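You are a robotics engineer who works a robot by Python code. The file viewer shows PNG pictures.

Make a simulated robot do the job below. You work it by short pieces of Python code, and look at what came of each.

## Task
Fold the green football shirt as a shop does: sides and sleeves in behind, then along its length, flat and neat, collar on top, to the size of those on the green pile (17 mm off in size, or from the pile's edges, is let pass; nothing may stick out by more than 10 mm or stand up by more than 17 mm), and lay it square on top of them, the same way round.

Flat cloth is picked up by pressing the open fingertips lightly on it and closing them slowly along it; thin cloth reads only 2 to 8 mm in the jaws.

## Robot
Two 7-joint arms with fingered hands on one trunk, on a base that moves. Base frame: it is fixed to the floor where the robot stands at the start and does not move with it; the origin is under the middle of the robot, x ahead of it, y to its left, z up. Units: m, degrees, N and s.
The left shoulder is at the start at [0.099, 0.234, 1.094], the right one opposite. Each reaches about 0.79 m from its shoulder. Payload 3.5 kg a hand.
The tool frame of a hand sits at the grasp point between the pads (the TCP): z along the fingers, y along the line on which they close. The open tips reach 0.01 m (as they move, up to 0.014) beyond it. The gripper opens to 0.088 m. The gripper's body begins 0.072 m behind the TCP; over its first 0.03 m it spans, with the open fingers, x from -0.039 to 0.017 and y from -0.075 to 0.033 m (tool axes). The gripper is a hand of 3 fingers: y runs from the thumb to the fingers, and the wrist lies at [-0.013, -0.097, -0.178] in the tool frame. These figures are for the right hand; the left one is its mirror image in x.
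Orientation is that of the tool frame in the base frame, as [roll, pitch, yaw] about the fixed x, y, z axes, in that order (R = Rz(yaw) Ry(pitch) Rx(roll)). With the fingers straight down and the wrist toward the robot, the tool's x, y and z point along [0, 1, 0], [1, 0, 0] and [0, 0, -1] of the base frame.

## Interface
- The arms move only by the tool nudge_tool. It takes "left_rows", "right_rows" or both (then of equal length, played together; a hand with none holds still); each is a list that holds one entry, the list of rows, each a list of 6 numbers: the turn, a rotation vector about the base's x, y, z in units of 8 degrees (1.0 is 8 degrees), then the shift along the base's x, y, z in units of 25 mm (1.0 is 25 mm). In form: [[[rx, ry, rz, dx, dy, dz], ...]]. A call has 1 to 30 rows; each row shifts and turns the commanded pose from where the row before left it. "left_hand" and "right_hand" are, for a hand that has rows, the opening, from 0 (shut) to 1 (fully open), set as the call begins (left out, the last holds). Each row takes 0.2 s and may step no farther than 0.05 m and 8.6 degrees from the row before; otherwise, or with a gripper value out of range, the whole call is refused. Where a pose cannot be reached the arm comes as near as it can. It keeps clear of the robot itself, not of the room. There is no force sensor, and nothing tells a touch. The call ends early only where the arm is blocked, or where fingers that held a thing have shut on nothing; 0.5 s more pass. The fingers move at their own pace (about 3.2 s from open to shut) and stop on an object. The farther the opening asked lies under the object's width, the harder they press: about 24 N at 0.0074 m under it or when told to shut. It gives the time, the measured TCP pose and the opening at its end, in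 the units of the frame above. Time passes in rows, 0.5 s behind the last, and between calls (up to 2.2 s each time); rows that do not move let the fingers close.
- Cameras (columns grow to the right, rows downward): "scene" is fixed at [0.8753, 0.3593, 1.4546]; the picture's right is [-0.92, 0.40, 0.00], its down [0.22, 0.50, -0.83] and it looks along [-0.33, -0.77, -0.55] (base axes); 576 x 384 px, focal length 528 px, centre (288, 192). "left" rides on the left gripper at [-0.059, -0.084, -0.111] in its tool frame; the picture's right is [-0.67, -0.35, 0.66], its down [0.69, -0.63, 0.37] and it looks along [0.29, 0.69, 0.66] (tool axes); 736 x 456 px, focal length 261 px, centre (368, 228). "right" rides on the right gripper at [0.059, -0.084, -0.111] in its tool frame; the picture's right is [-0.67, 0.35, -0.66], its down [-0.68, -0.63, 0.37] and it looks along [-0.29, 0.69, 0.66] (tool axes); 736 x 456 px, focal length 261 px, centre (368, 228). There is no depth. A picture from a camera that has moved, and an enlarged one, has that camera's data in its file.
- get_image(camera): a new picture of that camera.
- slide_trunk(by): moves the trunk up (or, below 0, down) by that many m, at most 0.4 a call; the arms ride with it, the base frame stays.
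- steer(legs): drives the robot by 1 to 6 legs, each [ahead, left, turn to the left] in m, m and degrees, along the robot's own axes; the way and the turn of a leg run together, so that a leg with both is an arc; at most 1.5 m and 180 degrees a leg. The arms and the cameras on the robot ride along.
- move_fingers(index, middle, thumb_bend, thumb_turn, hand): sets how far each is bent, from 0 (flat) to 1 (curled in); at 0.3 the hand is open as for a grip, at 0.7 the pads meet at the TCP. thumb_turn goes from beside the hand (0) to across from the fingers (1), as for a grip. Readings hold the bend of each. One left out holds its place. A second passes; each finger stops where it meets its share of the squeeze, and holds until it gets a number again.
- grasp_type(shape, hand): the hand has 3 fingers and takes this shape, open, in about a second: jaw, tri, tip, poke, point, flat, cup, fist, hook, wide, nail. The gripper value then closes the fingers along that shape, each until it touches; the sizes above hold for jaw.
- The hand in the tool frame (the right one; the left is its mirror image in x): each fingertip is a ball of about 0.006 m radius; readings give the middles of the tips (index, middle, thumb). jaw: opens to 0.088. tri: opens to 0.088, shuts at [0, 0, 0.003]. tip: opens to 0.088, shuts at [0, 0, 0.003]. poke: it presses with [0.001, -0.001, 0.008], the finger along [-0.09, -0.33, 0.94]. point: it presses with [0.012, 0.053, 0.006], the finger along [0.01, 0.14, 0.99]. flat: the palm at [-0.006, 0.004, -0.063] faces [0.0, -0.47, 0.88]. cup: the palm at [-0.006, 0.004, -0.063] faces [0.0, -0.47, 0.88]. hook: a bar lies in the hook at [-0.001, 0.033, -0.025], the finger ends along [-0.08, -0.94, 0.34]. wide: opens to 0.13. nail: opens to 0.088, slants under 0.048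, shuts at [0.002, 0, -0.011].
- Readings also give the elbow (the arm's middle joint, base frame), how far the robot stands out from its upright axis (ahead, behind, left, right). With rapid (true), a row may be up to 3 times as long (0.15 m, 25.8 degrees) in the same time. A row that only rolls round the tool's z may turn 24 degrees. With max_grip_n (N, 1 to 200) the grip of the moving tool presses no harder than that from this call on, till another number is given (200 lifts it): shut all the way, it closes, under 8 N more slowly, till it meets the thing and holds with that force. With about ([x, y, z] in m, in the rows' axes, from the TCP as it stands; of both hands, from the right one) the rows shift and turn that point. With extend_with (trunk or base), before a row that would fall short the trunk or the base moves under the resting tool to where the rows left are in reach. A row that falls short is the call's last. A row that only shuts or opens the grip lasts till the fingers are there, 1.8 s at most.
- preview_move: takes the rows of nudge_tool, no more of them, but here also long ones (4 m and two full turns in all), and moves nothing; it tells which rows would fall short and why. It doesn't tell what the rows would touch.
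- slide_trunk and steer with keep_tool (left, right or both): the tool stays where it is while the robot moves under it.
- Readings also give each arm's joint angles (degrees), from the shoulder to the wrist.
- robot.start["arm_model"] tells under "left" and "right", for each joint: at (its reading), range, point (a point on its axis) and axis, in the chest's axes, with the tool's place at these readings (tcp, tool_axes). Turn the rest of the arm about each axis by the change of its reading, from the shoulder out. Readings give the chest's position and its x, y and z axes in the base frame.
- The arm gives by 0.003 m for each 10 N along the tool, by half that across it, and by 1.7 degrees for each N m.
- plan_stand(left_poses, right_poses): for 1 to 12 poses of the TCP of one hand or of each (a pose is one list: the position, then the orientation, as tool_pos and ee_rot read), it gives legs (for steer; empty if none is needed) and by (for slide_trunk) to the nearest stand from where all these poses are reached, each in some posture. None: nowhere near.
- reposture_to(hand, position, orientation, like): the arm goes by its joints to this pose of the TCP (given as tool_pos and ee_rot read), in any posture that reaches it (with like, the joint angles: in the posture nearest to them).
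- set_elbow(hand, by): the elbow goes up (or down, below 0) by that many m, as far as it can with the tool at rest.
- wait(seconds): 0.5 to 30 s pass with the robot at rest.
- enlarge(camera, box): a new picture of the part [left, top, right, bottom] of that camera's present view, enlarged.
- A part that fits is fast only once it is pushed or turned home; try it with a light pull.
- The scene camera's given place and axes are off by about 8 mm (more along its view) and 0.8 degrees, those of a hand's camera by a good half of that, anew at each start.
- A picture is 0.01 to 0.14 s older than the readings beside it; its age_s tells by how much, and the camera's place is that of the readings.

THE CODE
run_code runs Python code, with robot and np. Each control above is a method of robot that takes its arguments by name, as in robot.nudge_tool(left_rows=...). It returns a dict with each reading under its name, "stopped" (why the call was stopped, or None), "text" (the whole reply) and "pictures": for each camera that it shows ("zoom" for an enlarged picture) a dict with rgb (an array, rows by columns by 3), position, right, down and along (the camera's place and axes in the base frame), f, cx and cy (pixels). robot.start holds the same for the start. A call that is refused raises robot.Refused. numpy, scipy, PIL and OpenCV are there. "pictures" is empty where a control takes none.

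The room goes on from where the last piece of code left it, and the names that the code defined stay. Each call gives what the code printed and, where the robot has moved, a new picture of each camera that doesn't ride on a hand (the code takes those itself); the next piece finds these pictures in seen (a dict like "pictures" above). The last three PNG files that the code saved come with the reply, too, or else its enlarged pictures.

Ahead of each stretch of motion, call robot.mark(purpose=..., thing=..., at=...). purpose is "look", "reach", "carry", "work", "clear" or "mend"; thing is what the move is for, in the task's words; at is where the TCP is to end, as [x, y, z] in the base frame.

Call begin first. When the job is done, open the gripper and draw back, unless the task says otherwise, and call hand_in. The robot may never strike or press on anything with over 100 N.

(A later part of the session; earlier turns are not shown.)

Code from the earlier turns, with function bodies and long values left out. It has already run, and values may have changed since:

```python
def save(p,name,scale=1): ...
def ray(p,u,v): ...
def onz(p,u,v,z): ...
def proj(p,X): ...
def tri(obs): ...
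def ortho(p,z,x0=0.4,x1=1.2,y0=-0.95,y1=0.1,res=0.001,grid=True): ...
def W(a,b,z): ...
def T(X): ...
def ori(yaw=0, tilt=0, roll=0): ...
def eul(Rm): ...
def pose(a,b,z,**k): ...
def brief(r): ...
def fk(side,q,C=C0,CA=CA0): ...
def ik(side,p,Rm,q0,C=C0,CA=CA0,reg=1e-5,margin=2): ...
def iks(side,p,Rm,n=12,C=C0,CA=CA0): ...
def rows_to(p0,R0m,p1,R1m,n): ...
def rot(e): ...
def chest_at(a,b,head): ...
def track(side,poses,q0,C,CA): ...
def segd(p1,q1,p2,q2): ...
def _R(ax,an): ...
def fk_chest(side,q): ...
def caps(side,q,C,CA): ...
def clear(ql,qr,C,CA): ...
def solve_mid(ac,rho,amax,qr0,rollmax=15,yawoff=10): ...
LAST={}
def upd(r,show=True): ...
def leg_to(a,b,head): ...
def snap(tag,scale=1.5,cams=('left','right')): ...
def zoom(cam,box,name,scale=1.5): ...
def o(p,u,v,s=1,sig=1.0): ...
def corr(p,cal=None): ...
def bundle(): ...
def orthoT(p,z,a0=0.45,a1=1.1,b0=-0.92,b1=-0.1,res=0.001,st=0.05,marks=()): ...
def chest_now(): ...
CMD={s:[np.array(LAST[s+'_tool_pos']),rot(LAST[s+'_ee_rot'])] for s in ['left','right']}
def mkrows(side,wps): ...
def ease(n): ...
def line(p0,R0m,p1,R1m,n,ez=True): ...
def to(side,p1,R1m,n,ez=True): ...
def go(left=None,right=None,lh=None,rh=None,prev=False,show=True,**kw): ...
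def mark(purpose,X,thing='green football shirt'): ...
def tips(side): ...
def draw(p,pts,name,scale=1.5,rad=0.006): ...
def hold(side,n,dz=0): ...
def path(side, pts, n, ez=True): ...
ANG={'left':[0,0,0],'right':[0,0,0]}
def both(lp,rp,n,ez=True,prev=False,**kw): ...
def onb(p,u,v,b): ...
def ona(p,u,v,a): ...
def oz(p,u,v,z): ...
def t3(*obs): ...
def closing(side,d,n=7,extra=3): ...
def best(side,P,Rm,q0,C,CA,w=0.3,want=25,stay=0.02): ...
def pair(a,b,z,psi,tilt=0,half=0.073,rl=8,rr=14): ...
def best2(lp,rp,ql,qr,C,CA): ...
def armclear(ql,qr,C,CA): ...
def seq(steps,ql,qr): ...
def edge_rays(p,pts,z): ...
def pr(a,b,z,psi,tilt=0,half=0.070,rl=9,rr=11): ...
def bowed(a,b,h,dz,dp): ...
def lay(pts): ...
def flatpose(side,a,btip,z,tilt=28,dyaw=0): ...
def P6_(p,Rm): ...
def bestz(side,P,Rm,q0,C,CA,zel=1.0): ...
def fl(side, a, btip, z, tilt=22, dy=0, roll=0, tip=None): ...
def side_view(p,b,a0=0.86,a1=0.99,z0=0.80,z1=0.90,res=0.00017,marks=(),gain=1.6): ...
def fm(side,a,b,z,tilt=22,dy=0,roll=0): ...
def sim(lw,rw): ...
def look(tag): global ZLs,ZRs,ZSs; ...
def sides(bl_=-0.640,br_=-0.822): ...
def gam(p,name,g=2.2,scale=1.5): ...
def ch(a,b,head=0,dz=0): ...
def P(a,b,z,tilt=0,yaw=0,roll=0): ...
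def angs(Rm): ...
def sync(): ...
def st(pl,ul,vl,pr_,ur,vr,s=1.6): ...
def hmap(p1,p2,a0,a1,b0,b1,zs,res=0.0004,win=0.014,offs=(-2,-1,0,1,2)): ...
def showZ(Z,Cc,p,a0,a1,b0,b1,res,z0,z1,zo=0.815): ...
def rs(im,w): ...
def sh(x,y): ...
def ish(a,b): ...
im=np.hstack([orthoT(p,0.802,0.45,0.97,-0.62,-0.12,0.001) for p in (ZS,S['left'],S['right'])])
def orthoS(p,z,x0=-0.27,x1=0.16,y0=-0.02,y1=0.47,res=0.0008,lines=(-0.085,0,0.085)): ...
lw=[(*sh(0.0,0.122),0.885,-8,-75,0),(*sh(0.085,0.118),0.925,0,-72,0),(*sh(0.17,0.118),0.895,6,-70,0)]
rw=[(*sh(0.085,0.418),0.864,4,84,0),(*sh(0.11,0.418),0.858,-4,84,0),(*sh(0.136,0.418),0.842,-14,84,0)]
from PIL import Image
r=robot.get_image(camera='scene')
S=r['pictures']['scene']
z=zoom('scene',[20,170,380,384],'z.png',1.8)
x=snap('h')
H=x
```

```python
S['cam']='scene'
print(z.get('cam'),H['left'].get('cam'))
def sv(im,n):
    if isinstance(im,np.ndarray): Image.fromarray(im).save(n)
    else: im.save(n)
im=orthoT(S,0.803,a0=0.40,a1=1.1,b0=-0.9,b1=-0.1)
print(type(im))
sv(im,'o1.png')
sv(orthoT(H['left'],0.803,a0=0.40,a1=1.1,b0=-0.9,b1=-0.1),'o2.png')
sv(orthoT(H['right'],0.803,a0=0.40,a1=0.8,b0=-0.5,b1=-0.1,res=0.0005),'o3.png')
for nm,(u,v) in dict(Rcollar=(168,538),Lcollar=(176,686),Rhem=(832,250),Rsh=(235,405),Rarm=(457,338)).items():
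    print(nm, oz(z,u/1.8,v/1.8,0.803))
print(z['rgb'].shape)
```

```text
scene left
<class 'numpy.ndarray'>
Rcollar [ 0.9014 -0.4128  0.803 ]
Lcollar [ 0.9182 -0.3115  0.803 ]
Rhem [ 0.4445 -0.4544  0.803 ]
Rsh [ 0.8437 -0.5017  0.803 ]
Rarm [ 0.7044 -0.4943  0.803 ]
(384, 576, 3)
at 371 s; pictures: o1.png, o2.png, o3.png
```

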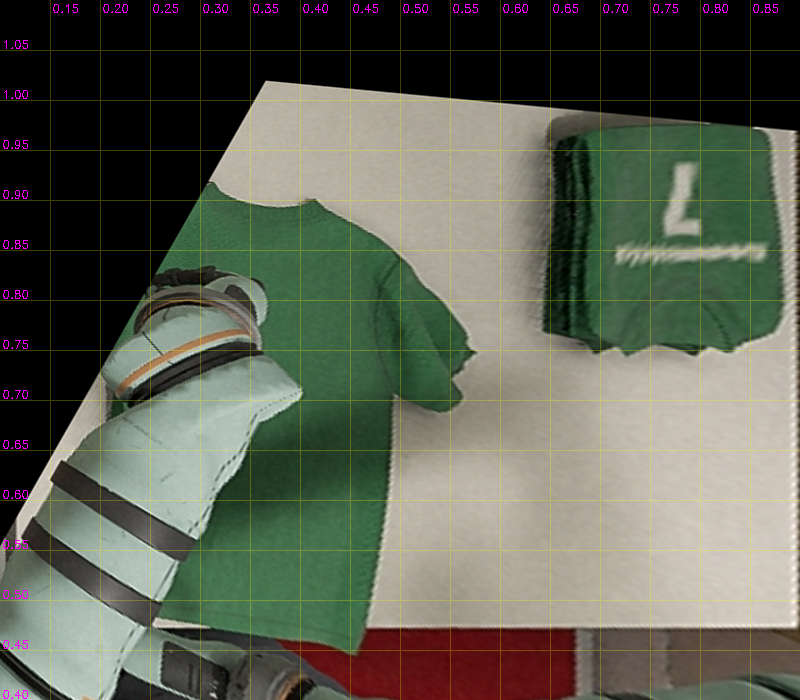

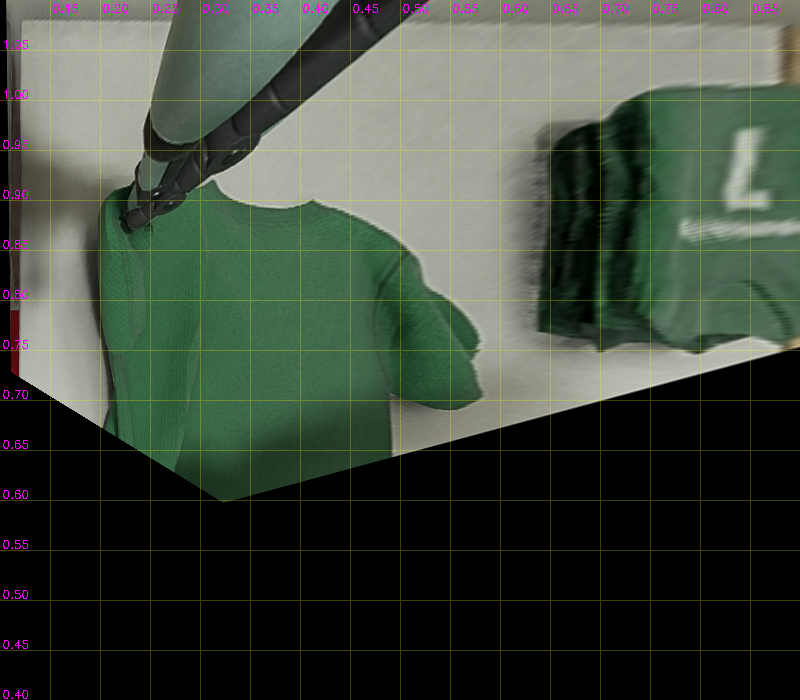

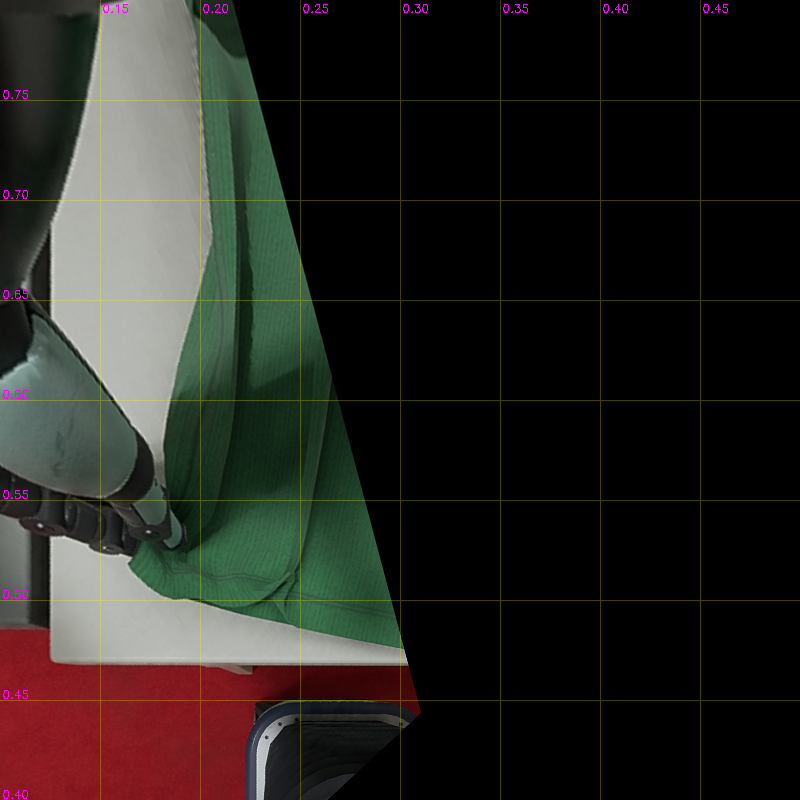

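```python
SH={'o':np.array([0.910,-0.362]),'ang':-9.0}
print(sh(-0.164,0.445), ish(0.519,-0.1855), ish(0.821,-0.186))
print(CMD if 'CMD' in globals() else None, ANG)
def wp(x,y,z,tilt,yaw,roll=0):
    a,b=sh(x,y); return (a,b,z,tilt,yaw,roll)
lp=[wp(0.11,0.117,0.915,0,-73),wp(0.05,0.119,0.915,-6,-75),wp(-0.005,0.121,0.885,-12,-77),wp(-0.052,0.122,0.830,-18,-79)]
rp=[wp(0.098,0.416,0.851,-4,83),wp(0.075,0.417,0.853,6,82),wp(0.056,0.418,0.845,16,81),wp(0.040,0.418,0.829,25,81)]
print(np.round(lp,3),np.round(rp,3))
r=both(lp,rp,16,prev=True)
```

```text
(np.float64(0.44482343616856584), np.float64(-0.4543675509146998)) [0.1132 0.4138] [0.1599 0.1154]
{'left': [array([ 0.8362, -0.092 ,  0.895 ]), array([[ 0.8949,  0.4438,  0.0466],
       [ 0.4462, -0.89  , -0.0935],
       [ 0.    ,  0.1045, -0.9945]])], 'right': [array([ 0.5363, -0.1271,  0.842 ]), array([[-1.    , -0.0085,  0.0021],
       [-0.0087,  0.9703, -0.2419],
       [ 0.    , -0.2419, -0.9703]])]} {'left': [np.float64(6.0), np.float64(-70.0), np.float64(0.0)], 'right': [np.float64(-14.0), np.float64(84.0), np.float64(0.0)]}
[[  0.812  -0.235   0.915   0.    -73.      0.   ]
 [  0.8    -0.294   0.915  -6.    -75.      0.   ]
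 [  0.79   -0.348   0.885 -12.    -77.      0.   ]
 [  0.781  -0.394   0.83  -18.    -79.      0.   ]] [[ 0.514 -0.2    0.851 -4.    83.     0.   ]
 [ 0.51  -0.223  0.853  6.    82.     0.   ]
 [ 0.506 -0.241  0.845 16.    81.     0.   ]
 [ 0.503 -0.257  0.829 25.    81.     0.   ]]
every row is in reach
left fingertips at the last pose, as now bent (base frame): [[0.816, -0.302, 0.829], [0.832, -0.303, 0.825], [0.823, -0.302, 0.828]]
right fingertips at the last pose, as now bent (base frame): [[0.525, -0.193, 0.827], [0.54, -0.195, 0.825], [0.53, -0.203, 0.822]]
at 371 s; pictures: scene
```

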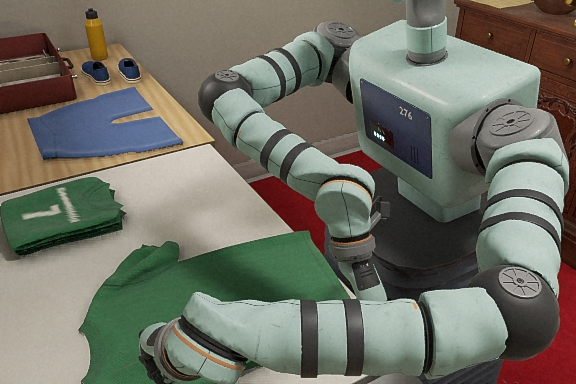

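```python
mark('work',lp[-1][:3]) if False else robot.mark(purpose='work',thing='green football shirt',at=[float(v) for v in W(*lp[-1][:3])])
r=both(lp,rp,16)
H=snap('h')
z=zoom('scene',[20,170,380,384],'z.png',1.8)
```

```text
t 375.8 stopped None base [0.2406, -0.3572, 6.4]
  left tcp(abz) [ 0.7823 -0.3945  0.8292] [-162.0, 0.1, 17.6] w 0.0 q [96.1, 25.4, -79.0, 59.6, 119.9, -76.6, -6.1]
     tips [[-0.0045, -0.0034, 0.0024], [0.01, 0.0038, 0.0046], [0.0014, -0.0001, 0.0017]] bend [0.72, 0.7, 0.7, 1.0]
  right tcp(abz) [ 0.5044 -0.2562  0.8287] [154.9, -0.1, 177.4] w 0.0 q [70.1, 33.4, -79.7, 127.2, 33.9, -45.5, 55.9]
     tips [[0.0056, 0.0054, 0.0045], [-0.01, 0.0013, 0.0053], [-0.0004, -0.0063, 0.0039]] bend [0.69, 0.71, 0.7, 1.0]
   left measured - commanded (mm) [ 0.9 -0.2 -0.8] deg [-0.   0.1  0.1]
   right measured - commanded (mm) [ 1.   1.  -0.3] deg [ 0.1  0.1 -0.1]
at 376 s; pictures: scene, left_h.png, right_h.png, z.png
```

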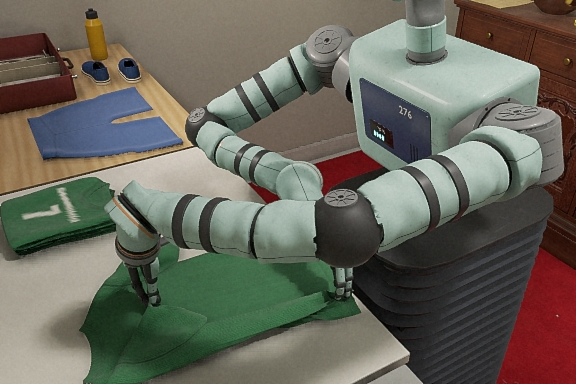

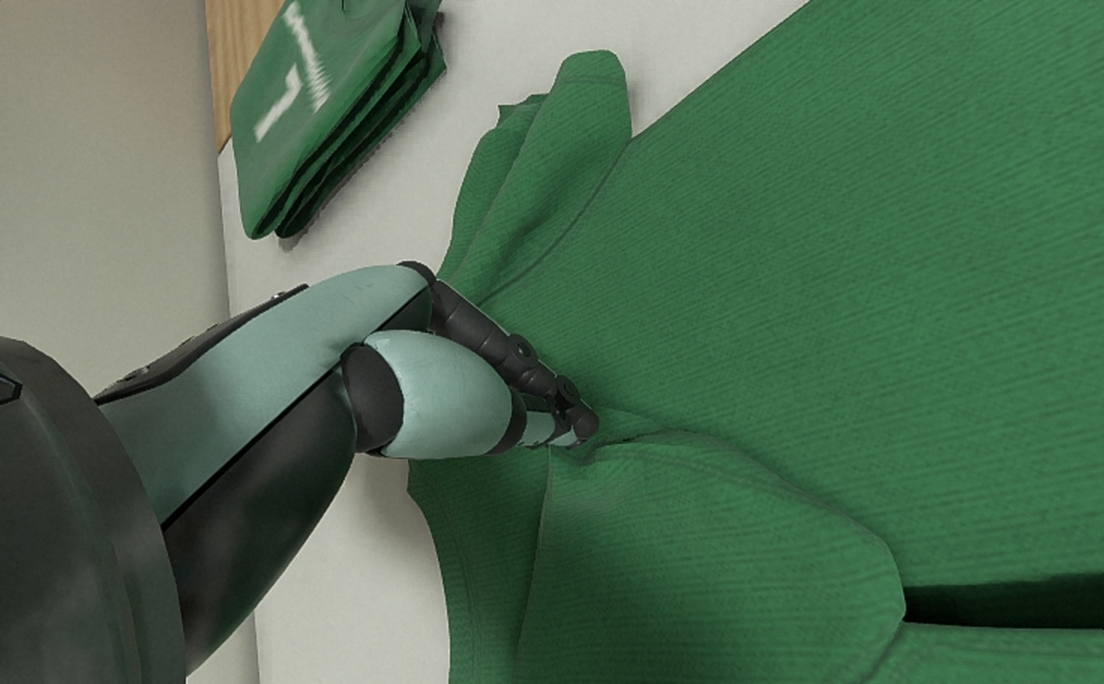

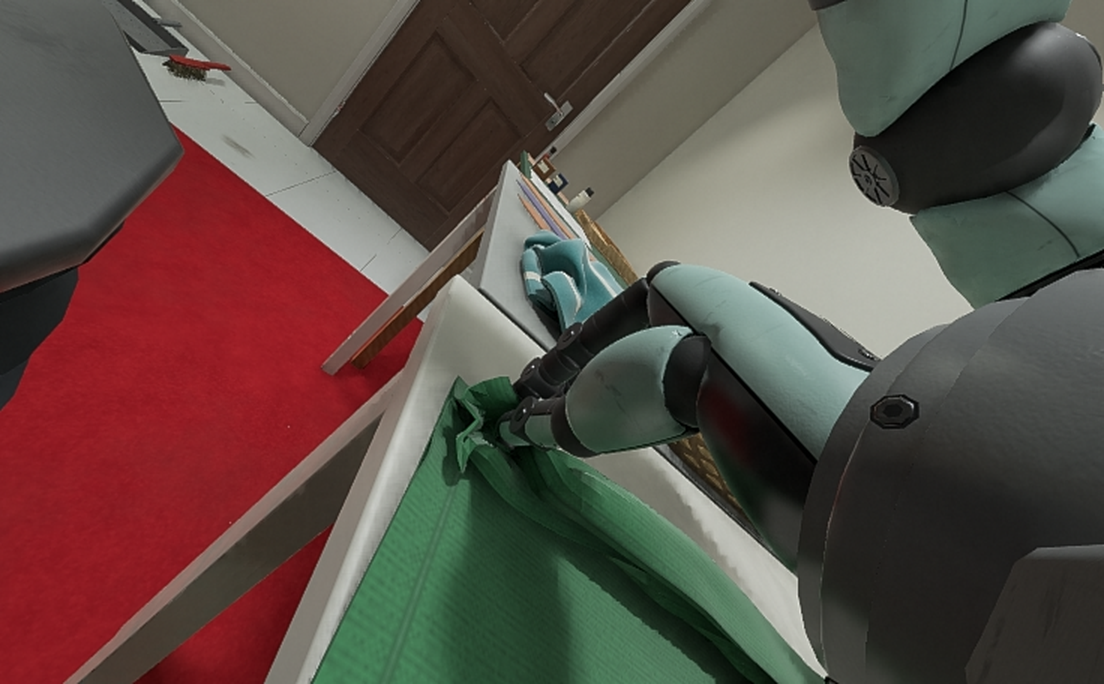

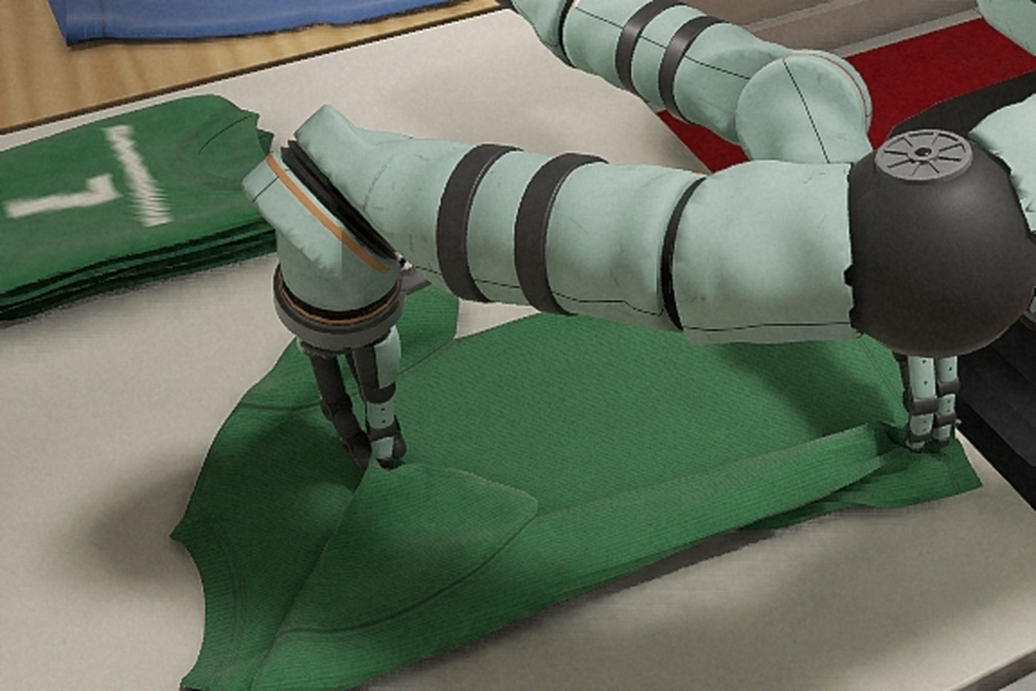

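```python
r=robot.get_image(camera='scene'); S=r['pictures']['scene']; S['cam']='scene'
sv(orthoS(z,0.806),'o1.png')
z2=zoom('scene',[260,260,380,340],'z2.png',1.8)
z3=zoom('right',[250,220,520,400],'z3.png',1.8)
```

```text
at 376 s; pictures: o1.png, z2.png, z3.png
```

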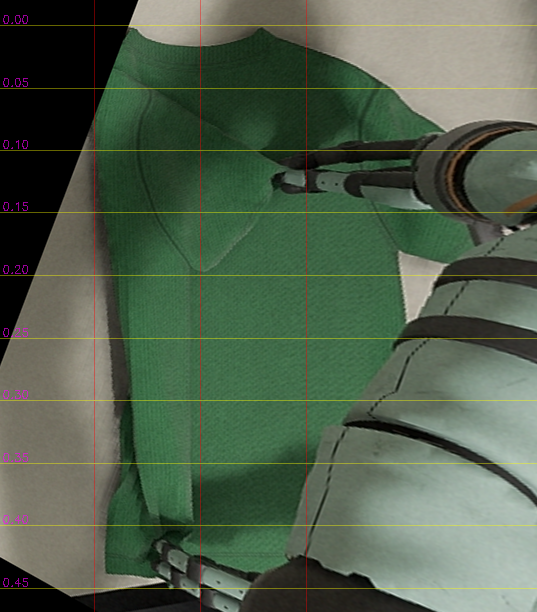

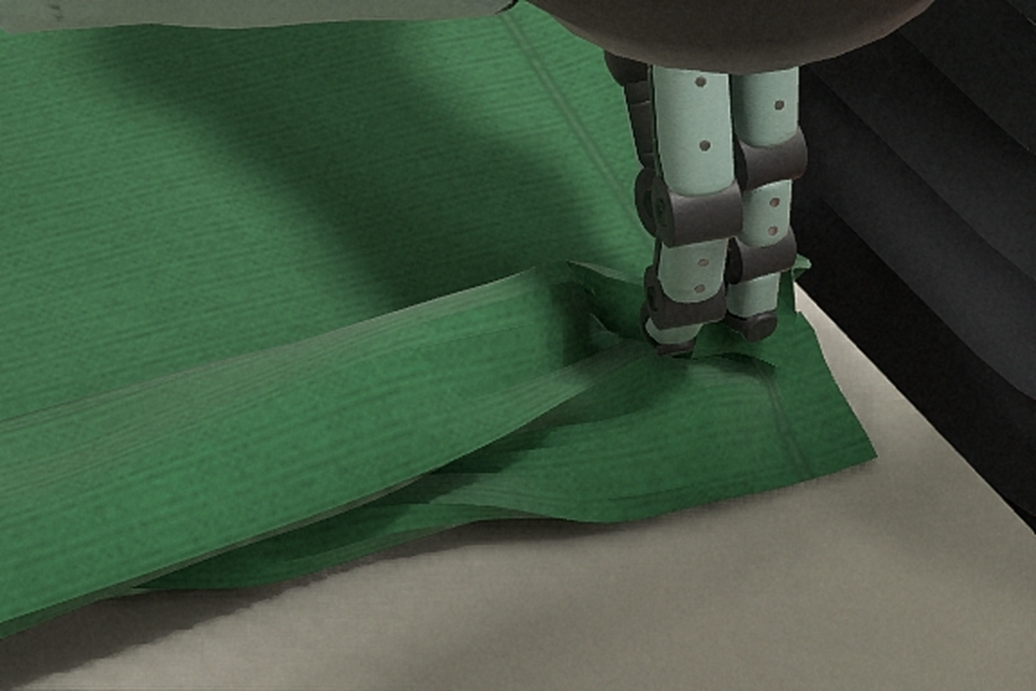

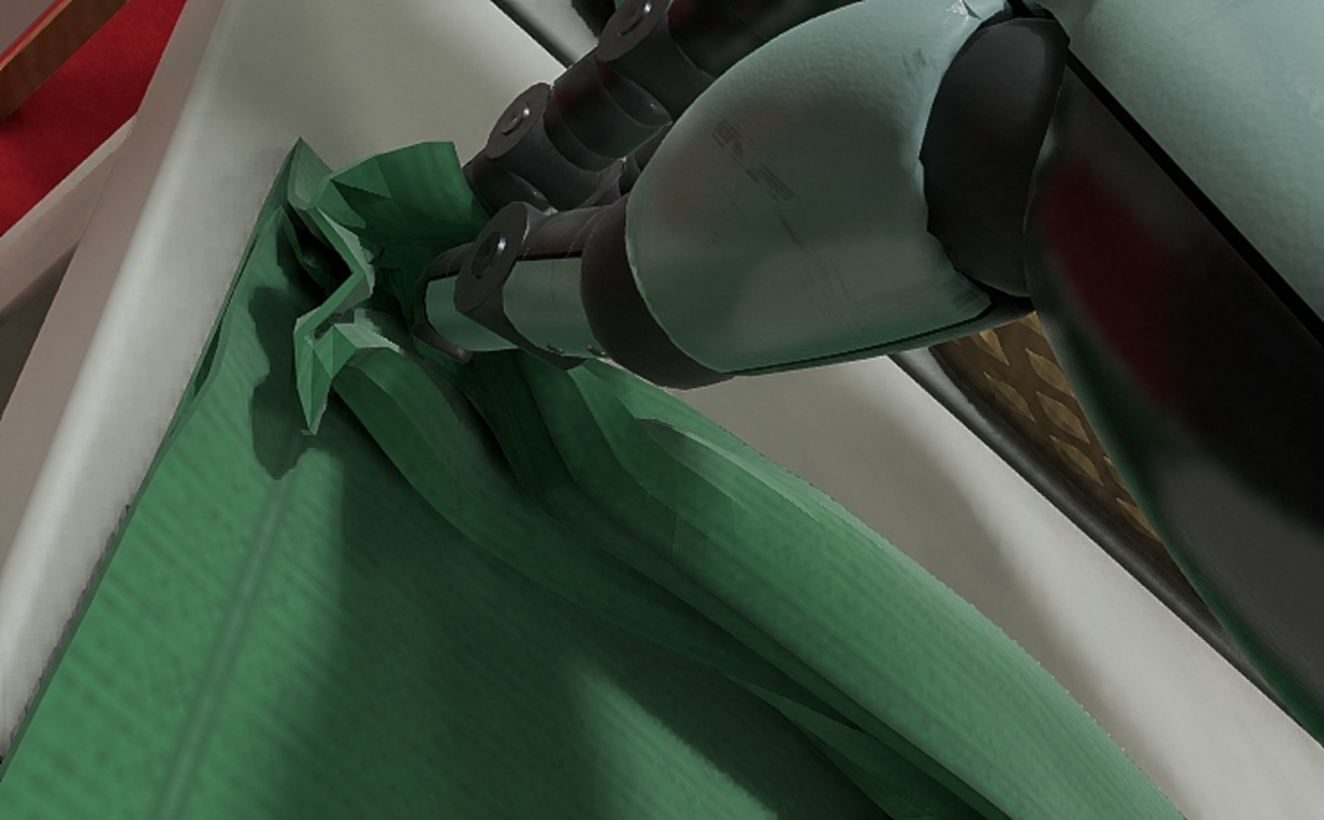

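```python
rp=[wp(0.036,0.415,0.828,34,81),wp(0.031,0.413,0.826,42,81)]
r=both(None,rp,5,prev=True)
print(T(LAST['right_elbow']),T(LAST['left_elbow']))
Rm=ori(81,42,0); p=W(*rp[-1][:3])
for nm,v in dict(cam=[0.059,-0.084,-0.111],wrist=[-0.013,-0.097,-0.178],body=[0,-0.075,-0.1],thumb35=[0,-0.022,0.003],fing35=[0,0.022,0.003]).items():
    print(nm,np.round(T(p+Rm@np.array(v)),3))
print(robot.start['arm_model']['right'] if False else [j['range'] for j in robot.start['arm_model']['right']['joints']] if 'joints' in robot.start['arm_model']['right'] else robot.start['arm_model']['right'].keys())
```

```text
every row is in reach
right fingertips at the last pose, as now bent (base frame): [[0.53, -0.201, 0.826], [0.544, -0.204, 0.823], [0.534, -0.21, 0.818]]
[ 0.5482 -0.7006  0.951 ] [ 0.5945 -0.1442  1.067 ]
cam [ 0.427 -0.393  0.852]
wrist [ 0.49  -0.458  0.893]
body [ 0.488 -0.388  0.85 ]
thumb35 [ 0.505 -0.281  0.809]
fing35 [ 0.51  -0.249  0.838]
dict_keys(['at', 'range', 'point', 'axis', 'slides', 'tcp', 'tool_axes'])
at 376 s; pictures: scene
```

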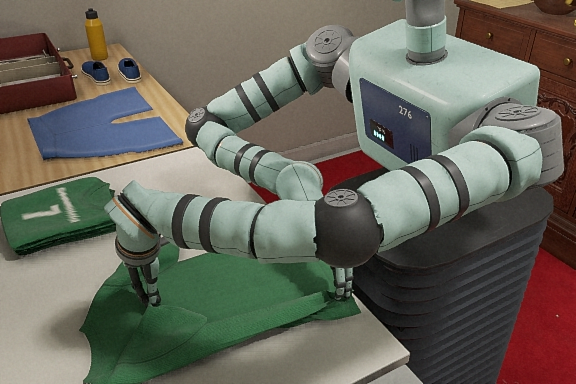

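```python
rp=[wp(0.036,0.415,0.828,32,81),wp(0.032,0.413,0.826,39,81)]
robot.mark(purpose='work',thing='green football shirt',at=[float(v) for v in W(*rp[-1][:3])])
r=both(None,rp,4)
print(T(LAST['right_elbow']))
rp=[wp(0.026,0.413,0.830,39,81),wp(0.016,0.413,0.837,38,81),wp(0.006,0.413,0.848,34,81),wp(0.0,0.41,0.875,26,81)]
robot.mark(purpose='clear',thing='green football shirt',at=[float(v) for v in W(*rp[-1][:3])])
r=both(None,rp,12,rh=0.36)
H=snap('h',cams=('right',))
z=zoom('scene',[20,170,380,384],'z.png',1.8)
z2=zoom('scene',[260,260,380,340],'z2.png',1.8)
```

```text
t 377.0 stopped None base [0.2406, -0.3572, 6.4]
  left tcp(abz) [ 0.7821 -0.3947  0.8294] [-162.0, 0.1, 17.6] w 0.0 q [96.1, 25.4, -79.0, 59.6, 119.9, -76.6, -6.1]
     tips [[-0.0045, -0.0034, 0.0024], [0.01, 0.0038, 0.0046], [0.0014, -0.0001, 0.0017]] bend [0.72, 0.7, 0.7, 1.0]
  right tcp(abz) [ 0.507  -0.2653  0.8253] [140.9, 0.0, 177.4] w 0.0 q [55.3, 37.0, -75.2, 126.1, 15.6, -27.2, 48.3]
     tips [[0.0056, 0.0054, 0.0045], [-0.0104, 0.0013, 0.004], [-0.0004, -0.0063, 0.0039]] bend [0.69, 0.71, 0.7, 1.0]
   right measured - commanded (mm) [-0.1  0.5 -0.7] deg [ 0.1 -0.  -0.1]
[ 0.4975 -0.7391  0.9   ]
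t 379.7 stopped None base [0.2406, -0.3572, 6.4]
  left tcp(abz) [ 0.7823 -0.3946  0.8293] [-162.0, 0.1, 17.6] w 0.0 q [96.3, 25.6, -79.0, 59.9, 119.9, -76.7, -5.8]
     tips [[-0.0045, -0.0034, 0.0024], [0.01, 0.0038, 0.0046], [0.0014, -0.0001, 0.0017]] bend [0.72, 0.7, 0.7, 1.0]
  right tcp(abz) [ 0.5062 -0.2975  0.8745] [153.9, -0.2, 177.5] w 0.0314 q [75.3, 44.2, -77.4, 137.0, 38.4, -44.0, 58.6]
     tips [[0.0045, 0.0223, 0.0039], [-0.0092, 0.0221, 0.0032], [0.0004, -0.0227, 0.0028]] bend [0.55, 0.55, 0.55, 1.0]
   right measured - commanded (mm) [ 1.1  0.3 -0.5] deg [ 0.1  0.2 -0. ]
at 380 s; pictures: scene, right_h.png, z.png, z2.png
```

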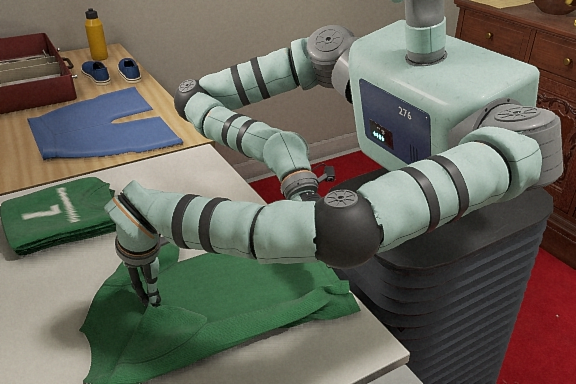

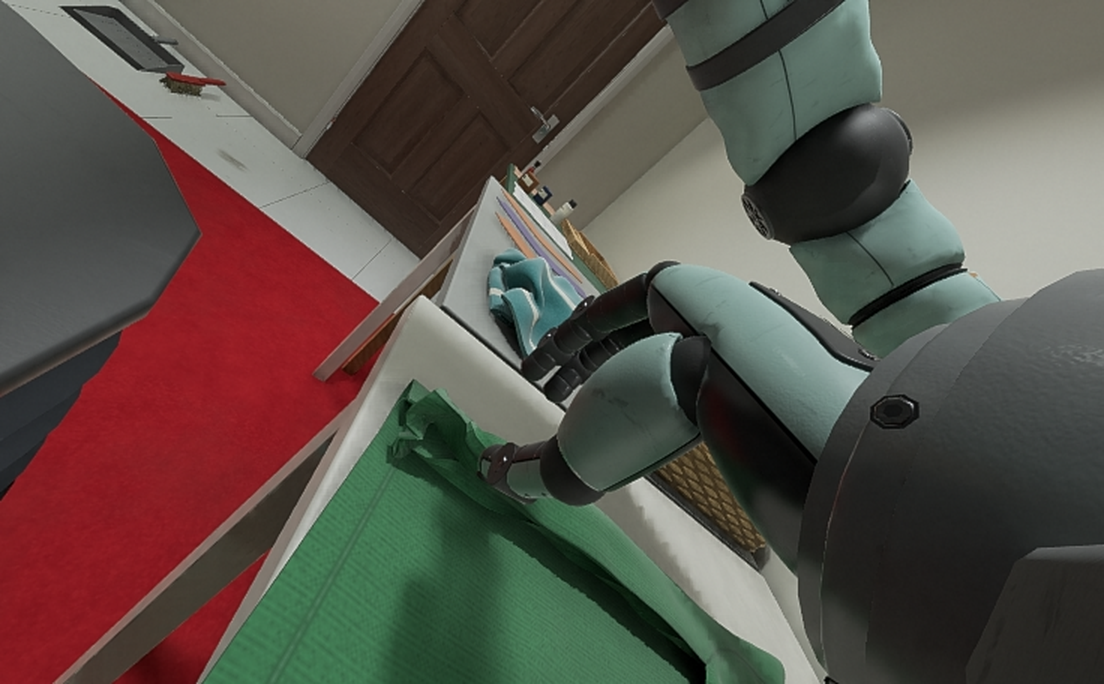

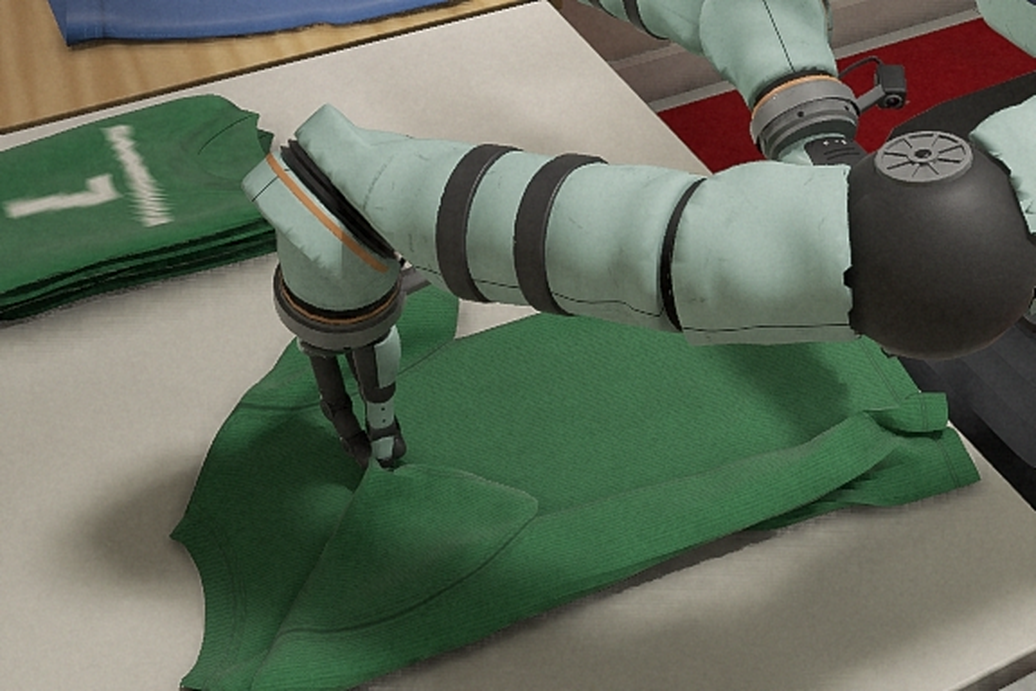

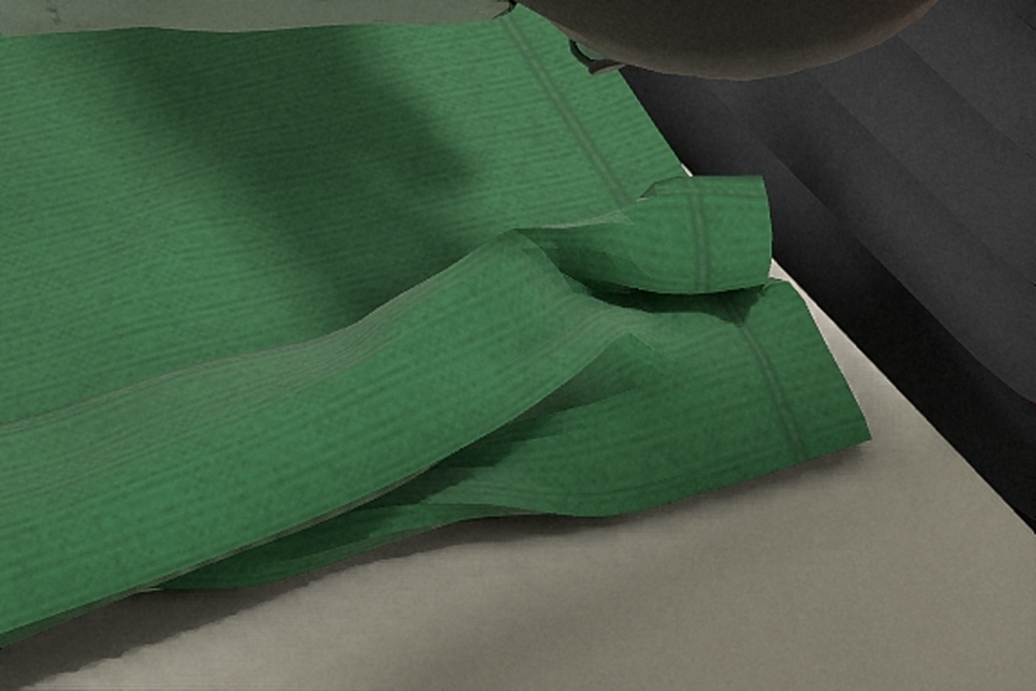

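```python
z3=zoom('right',[235,235,400,360],'z3.png',1.6)
z4=zoom('scene',[305,272,370,322],'z4.png',1.6)
sv(orthoS(z,0.806),'o1.png')
```

```text
at 380 s; pictures: z3.png, z4.png, o1.png
```

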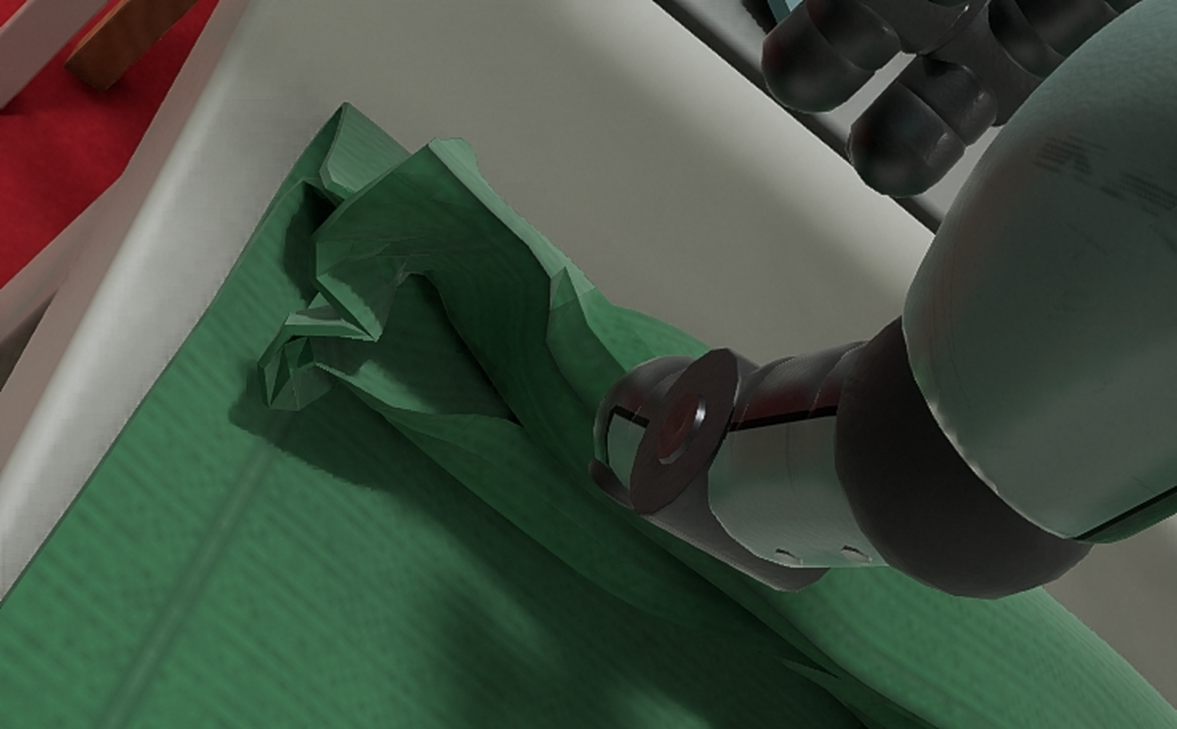

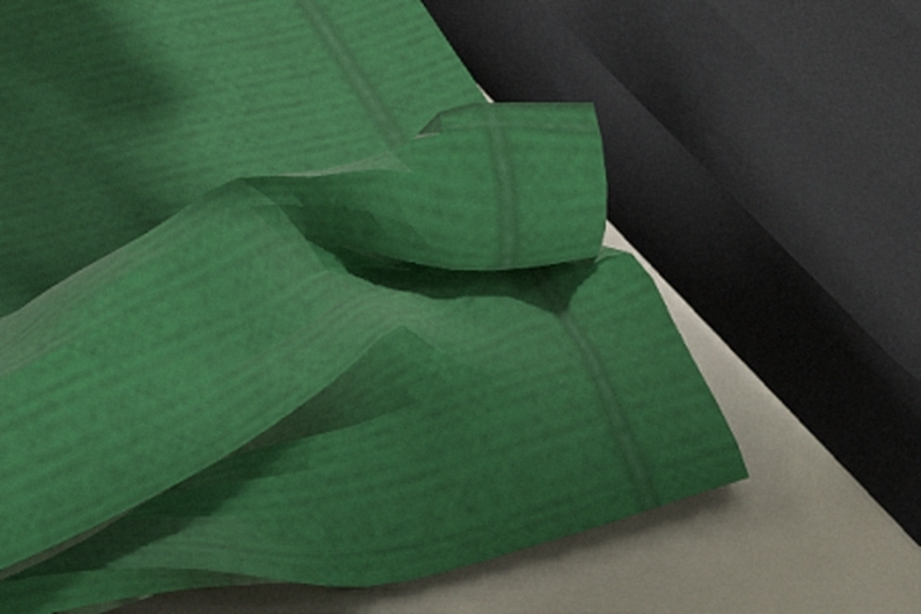

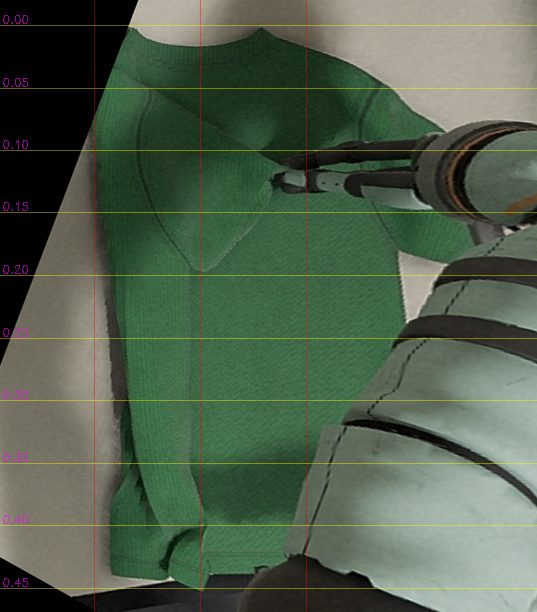

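```python
def tri(p1,u1,v1,p2,u2,v2,s=1.6):
    o=st(p1,u1,v1,p2,u2,v2,s)
    return o
for (a1,a2) in [((595,103),(432,145)),((595,103),(470,140)),((595,103),(318,238)),((243,180),(565,268)),((747,478),(345,103)),((475,103),(550,280)),((420,133),(550,290)),((605,215),(470,142))]:
    o=tri(z4,*a1,z3,*a2); print(a1,a2,o)
```

```text
Traceback (most recent call last):
  File "code174", line 5, in <module>
    o=tri(z4,*a1,z3,*a2); print(a1,a2,o)
  File "code174", line 2, in tri
    o=st(p1,u1,v1,p2,u2,v2,s)
  File "code91", line 2, in st
    X,res=t3((pl,ul/s,vl/s),(pr_,ur/s,vr/s)); return np.round(X,4),np.round(res,1).tolist()
          ~~^^^^^^^^^^^^^^^^^^^^^^^^^^^^^^^^
  File "code31", line 3, in t3
    X,res=tri([(corr(p),u,v) for p,u,v in obs]); return T(X),[r.tolist() for r in res]
          ~~~^^^^^^^^^^^^^^^^^^^^^^^^^^^^^^^^^^
TypeError: tri() missing 5 required positional arguments: 'u1', 'v1', 'p2', 'u2', and 'v2'
at 380 s; pictures: none, as the robot has not moved
```

```python
def tri(obs):
    A_=np.zeros((3,3)); b_=np.zeros(3)
    for p,u,v in obs:
        d=np.array(p['along'],float)+np.array(p['right'],float)*(u-p['cx'])/p['f']+np.array(p['down'],float)*(v-p['cy'])/p['f']; d/=np.linalg.norm(d)
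        M=np.eye(3)-np.outer(d,d); A_+=M; b_+=M@np.array(p['position'],float)
    X=np.linalg.solve(A_,b_); res=[]
    for p,u,v in obs:
        q=X-np.array(p['position'],float); zz=q@np.array(p['along'],float)
        res.append(np.array([p['cx']+p['f']*(q@np.array(p['right'],float))/zz-u,p['cy']+p['f']*(q@np.array(p['down'],float))/zz-v]))
    return X,res
for (a1,a2) in [((595,103),(432,145)),((595,103),(470,140)),((595,103),(318,238)),((243,180),(565,268)),((747,478),(345,103)),((475,103),(550,280)),((420,133),(550,290)),((605,215),(470,142)),((600,255),(432,145))]:
    X,res=st(z4,*a1,z3,*a2); print(a1,a2,X,np.round(ish(X[0],X[1]),3),res)
```

```text
(595, 103) (432, 145) [ 0.484  -0.2678  0.8364] [0.026 0.436] [[-4.4, 0.7], [-2.5, -4.6]]
(595, 103) (470, 140) [ 0.4866 -0.2658  0.8391] [0.029 0.433] [[-8.0, 1.3], [-4.4, -8.2]]
(595, 103) (318, 238) [ 0.478  -0.2777  0.8255] [0.016 0.44 ] [[-11.7, 1.7], [-7.0, -12.8]]
(243, 180) (565, 268) [ 0.5192 -0.2761  0.8326] [0.024 0.399] [[59.9, -2.4], [36.2, 55.6]]
(747, 478) (345, 103) [ 0.4861 -0.2252  0.8035] [0.069 0.44 ] [[-3.3, 0.7], [-1.4, -2.7]]
(475, 103) (550, 280) [ 0.5009 -0.2761  0.8375] [0.021 0.418] [[-14.4, 0.7], [-8.6, -14.4]]
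(420, 133) (550, 290) [ 0.5058 -0.276   0.8345] [0.022 0.413] [[1.0, -0.0], [0.6, 1.0]]
(605, 215) (470, 142) [ 0.4919 -0.2541  0.8306] [0.041 0.43 ] [[-5.6, 0.9], [-2.8, -5.3]]
(600, 255) (432, 145) [ 0.4913 -0.2523  0.8247] [0.043 0.431] [[2.5, -0.4], [1.3, 2.4]]
at 380 s; pictures: none, as the robot has not moved
```

```python
rp=[wp(0.018,0.421,0.866,14,81),wp(0.027,0.425,0.852,5,81),wp(0.027,0.425,0.838,5,81)]
robot.mark(purpose='mend',thing='green football shirt',at=[float(v) for v in W(*rp[-1][:3])])
r=both(None,rp,8,rh=0.30)
z3=zoom('right',[250,220,440,360],'z3.png',1.6)
z4=zoom('scene',[295,262,380,326],'z4.png',1.6)
print([np.round([*ish(t[0],t[1]),t[2]],4) for t in tips('right')])
```

```text
t 381.7 stopped None base [0.2406, -0.3572, 6.4]
  left tcp(abz) [ 0.782  -0.3947  0.8297] [-162.0, 0.1, 17.6] w 0.0 q [96.3, 25.7, -79.0, 60.1, 119.9, -76.7, -5.7]
     tips [[-0.0045, -0.0034, 0.0024], [0.01, 0.0038, 0.0046], [0.0014, -0.0001, 0.0017]] bend [0.72, 0.7, 0.7, 1.0]
  right tcp(abz) [ 0.4948 -0.2681  0.8369] [174.9, 0.0, 177.6] w 0.025 q [91.8, 29.3, -85.3, 126.5, 61.1, -59.8, 64.7]
     tips [[0.0054, 0.0183, 0.0041], [-0.0093, 0.0188, 0.0028], [0.0001, -0.0189, 0.0029]] bend [0.58, 0.58, 0.59, 1.0]
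   right measured - commanded (mm) [ 0.4  0.7 -1.1] deg [ 0.1 -0.   0.1]
[array([0.1069, 0.4144, 0.8344]), array([0.109 , 0.3999, 0.8358]), array([0.0706, 0.4049, 0.8323])]
at 382 s; pictures: scene, z3.png, z4.png
```

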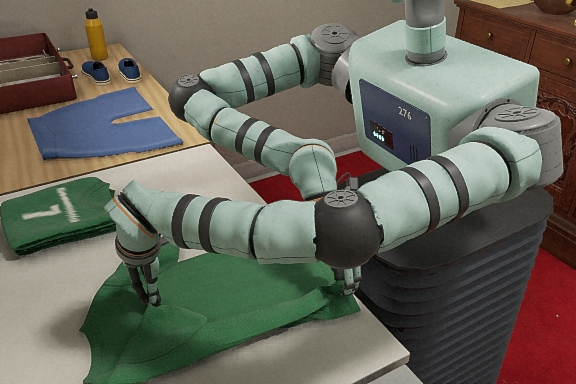

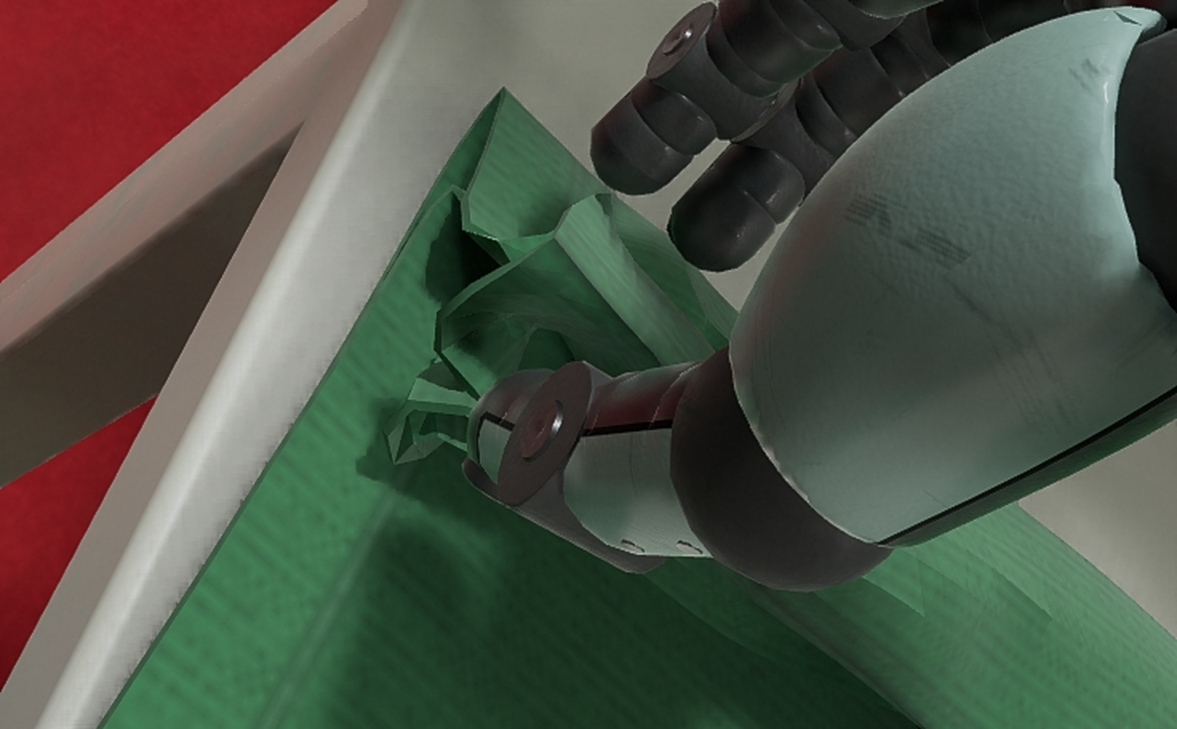

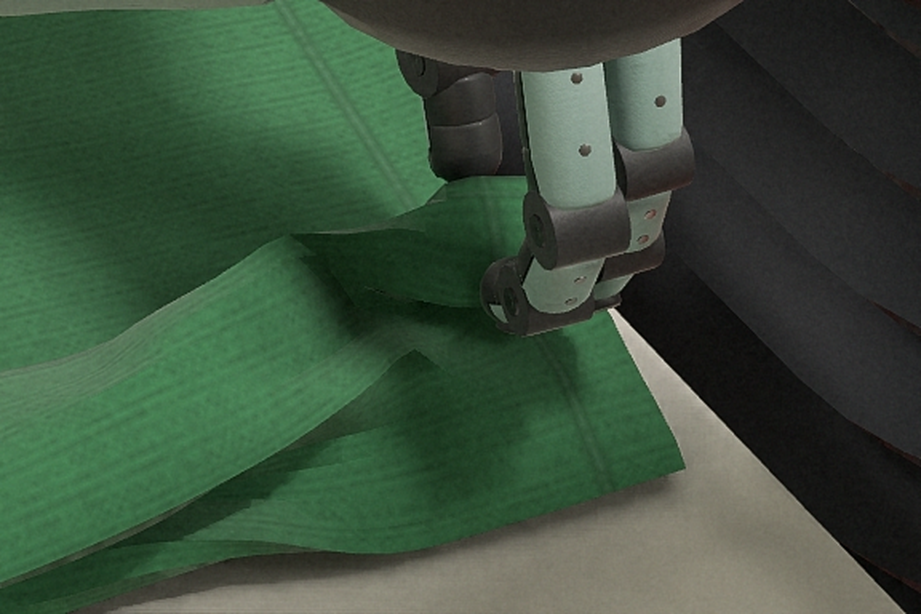

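```python
Hp=H['right']
def prevpx(u,v): return 317.5+(u/1.6-368)/3.648, 297.5+(v/1.6-228)/3.648
for nm,a1,a2 in [('ridge',(432,145),(555,230)),('ridge2',(470,140),(608,195)),('seamc',(318,238),(440,310)),('seamc2',(318,275),(440,348)),('in',(378,338),(478,398)),('nose',(275,405),(395,462)),('fold',(345,103),(503,88)),('f2',(322,175),(463,228)),('f3',(303,183),(455,188))]:
    X,res=t3((Hp,*prevpx(*a1)),(z3,a2[0]/1.6,a2[1]/1.6)); print(nm,np.round(ish(X[0],X[1]),4),round(X[2],4),np.round(res,1).tolist())
def tipsS(side): return [np.round([*ish(*T(t)[:2]),t[2]],4).tolist() for t in tips(side)]
print(tipsS('right'))
```

```text
ridge [0.0274 0.4349] 0.8349 [[-1.1, -0.2], [3.9, 1.0]]
ridge2 [0.0415 0.4291] 0.8298 [[-0.6, -0.1], [2.2, 0.5]]
seamc [0.0197 0.4369] 0.8207 [[-0.8, -0.2], [2.9, 0.8]]
seamc2 [0.0172 0.434 ] 0.8187 [[-0.7, -0.1], [2.3, 0.6]]
in [0.0183 0.4243] 0.8154 [[-2.5, -0.5], [8.8, 2.6]]
nose [0.0099 0.4274] 0.807 [[-0.7, -0.1], [2.5, 0.7]]
fold [0.0675 0.4399] 0.8038 [[-0.4, -0.1], [1.5, 0.5]]
f2 [0.031  0.4397] 0.8195 [[0.1, 0.0], [-0.2, -0.1]]
f3 [0.048  0.4381] 0.8035 [[-0.2, -0.0], [0.7, 0.2]]
[[0.0463, 0.4302, 0.8344], [0.0467, 0.4155, 0.8358], [0.0092, 0.4248, 0.8323]]
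at 382 s; pictures: none, as the robot has not moved
```

```python
rp=[wp(0.027,0.425,0.833,9,81),wp(0.027,0.425,0.832,9,81),wp(0.027,0.425,0.832,9,81),wp(0.027,0.425,0.832,9,81)]
robot.mark(purpose='mend',thing='green football shirt',at=[float(v) for v in W(*rp[-1][:3])])
r=both(None,rp,9,ez=False,rh=0)
rp=[wp(0.034,0.423,0.848,8,81),wp(0.045,0.420,0.868,6,81)]
robot.mark(purpose='mend',thing='green football shirt',at=[float(v) for v in W(*rp[-1][:3])])
r=both(None,rp,6)
z3=zoom('right',[230,200,500,420],'z3.png',1.6)
z4=zoom('scene',[200,245,380,365],'z4.png',1.6)
```

```text
t 383.8 stopped None base [0.2406, -0.3572, 6.4]
  left tcp(abz) [ 0.782  -0.3947  0.8297] [-162.0, 0.1, 17.6] w 0.0 q [96.3, 25.7, -79.0, 60.1, 119.9, -76.7, -5.7]
     tips [[-0.0045, -0.0034, 0.0024], [0.01, 0.0038, 0.0046], [0.0014, -0.0001, 0.0017]] bend [0.72, 0.7, 0.7, 1.0]
  right tcp(abz) [ 0.4954 -0.2681  0.8316] [171.0, -0.4, 177.6] w 0.0 q [87.3, 30.7, -84.8, 127.4, 54.9, -57.4, 63.7]
     tips [[0.0054, -0.0042, 0.0012], [-0.009, 0.0044, 0.0046], [-0.0015, -0.0006, 0.0032]] bend [0.72, 0.7, 0.7, 1.0]
   right measured - commanded (mm) [ 1.   0.7 -0.4] deg [0.  0.4 0.1]
t 385.5 stopped None base [0.2406, -0.3572, 6.4]
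  left tcp(abz) [ 0.7819 -0.3945  0.8297] [-162.1, 0.1, 17.6] w 0.0 q [96.3, 25.7, -79.0, 60.1, 119.9, -76.7, -5.7]
     tips [[-0.0045, -0.0034, 0.0024], [0.01, 0.0038, 0.0046], [0.0014, -0.0001, 0.0017]] bend [0.72, 0.7, 0.7, 1.0]
  right tcp(abz) [ 0.5029 -0.2511  0.8676] [174.1, -0.1, 177.5] w 0.0 q [96.5, 28.5, -82.5, 124.4, 66.6, -58.9, 63.8]
     tips [[0.0054, -0.0042, 0.0012], [-0.009, 0.0044, 0.0046], [-0.0015, -0.0006, 0.0032]] bend [0.72, 0.7, 0.7, 1.0]
   right measured - commanded (mm) [ 0.7  0.7 -0.4] deg [-0.1  0.1  0. ]
at 386 s; pictures: scene, z3.png, z4.png
```

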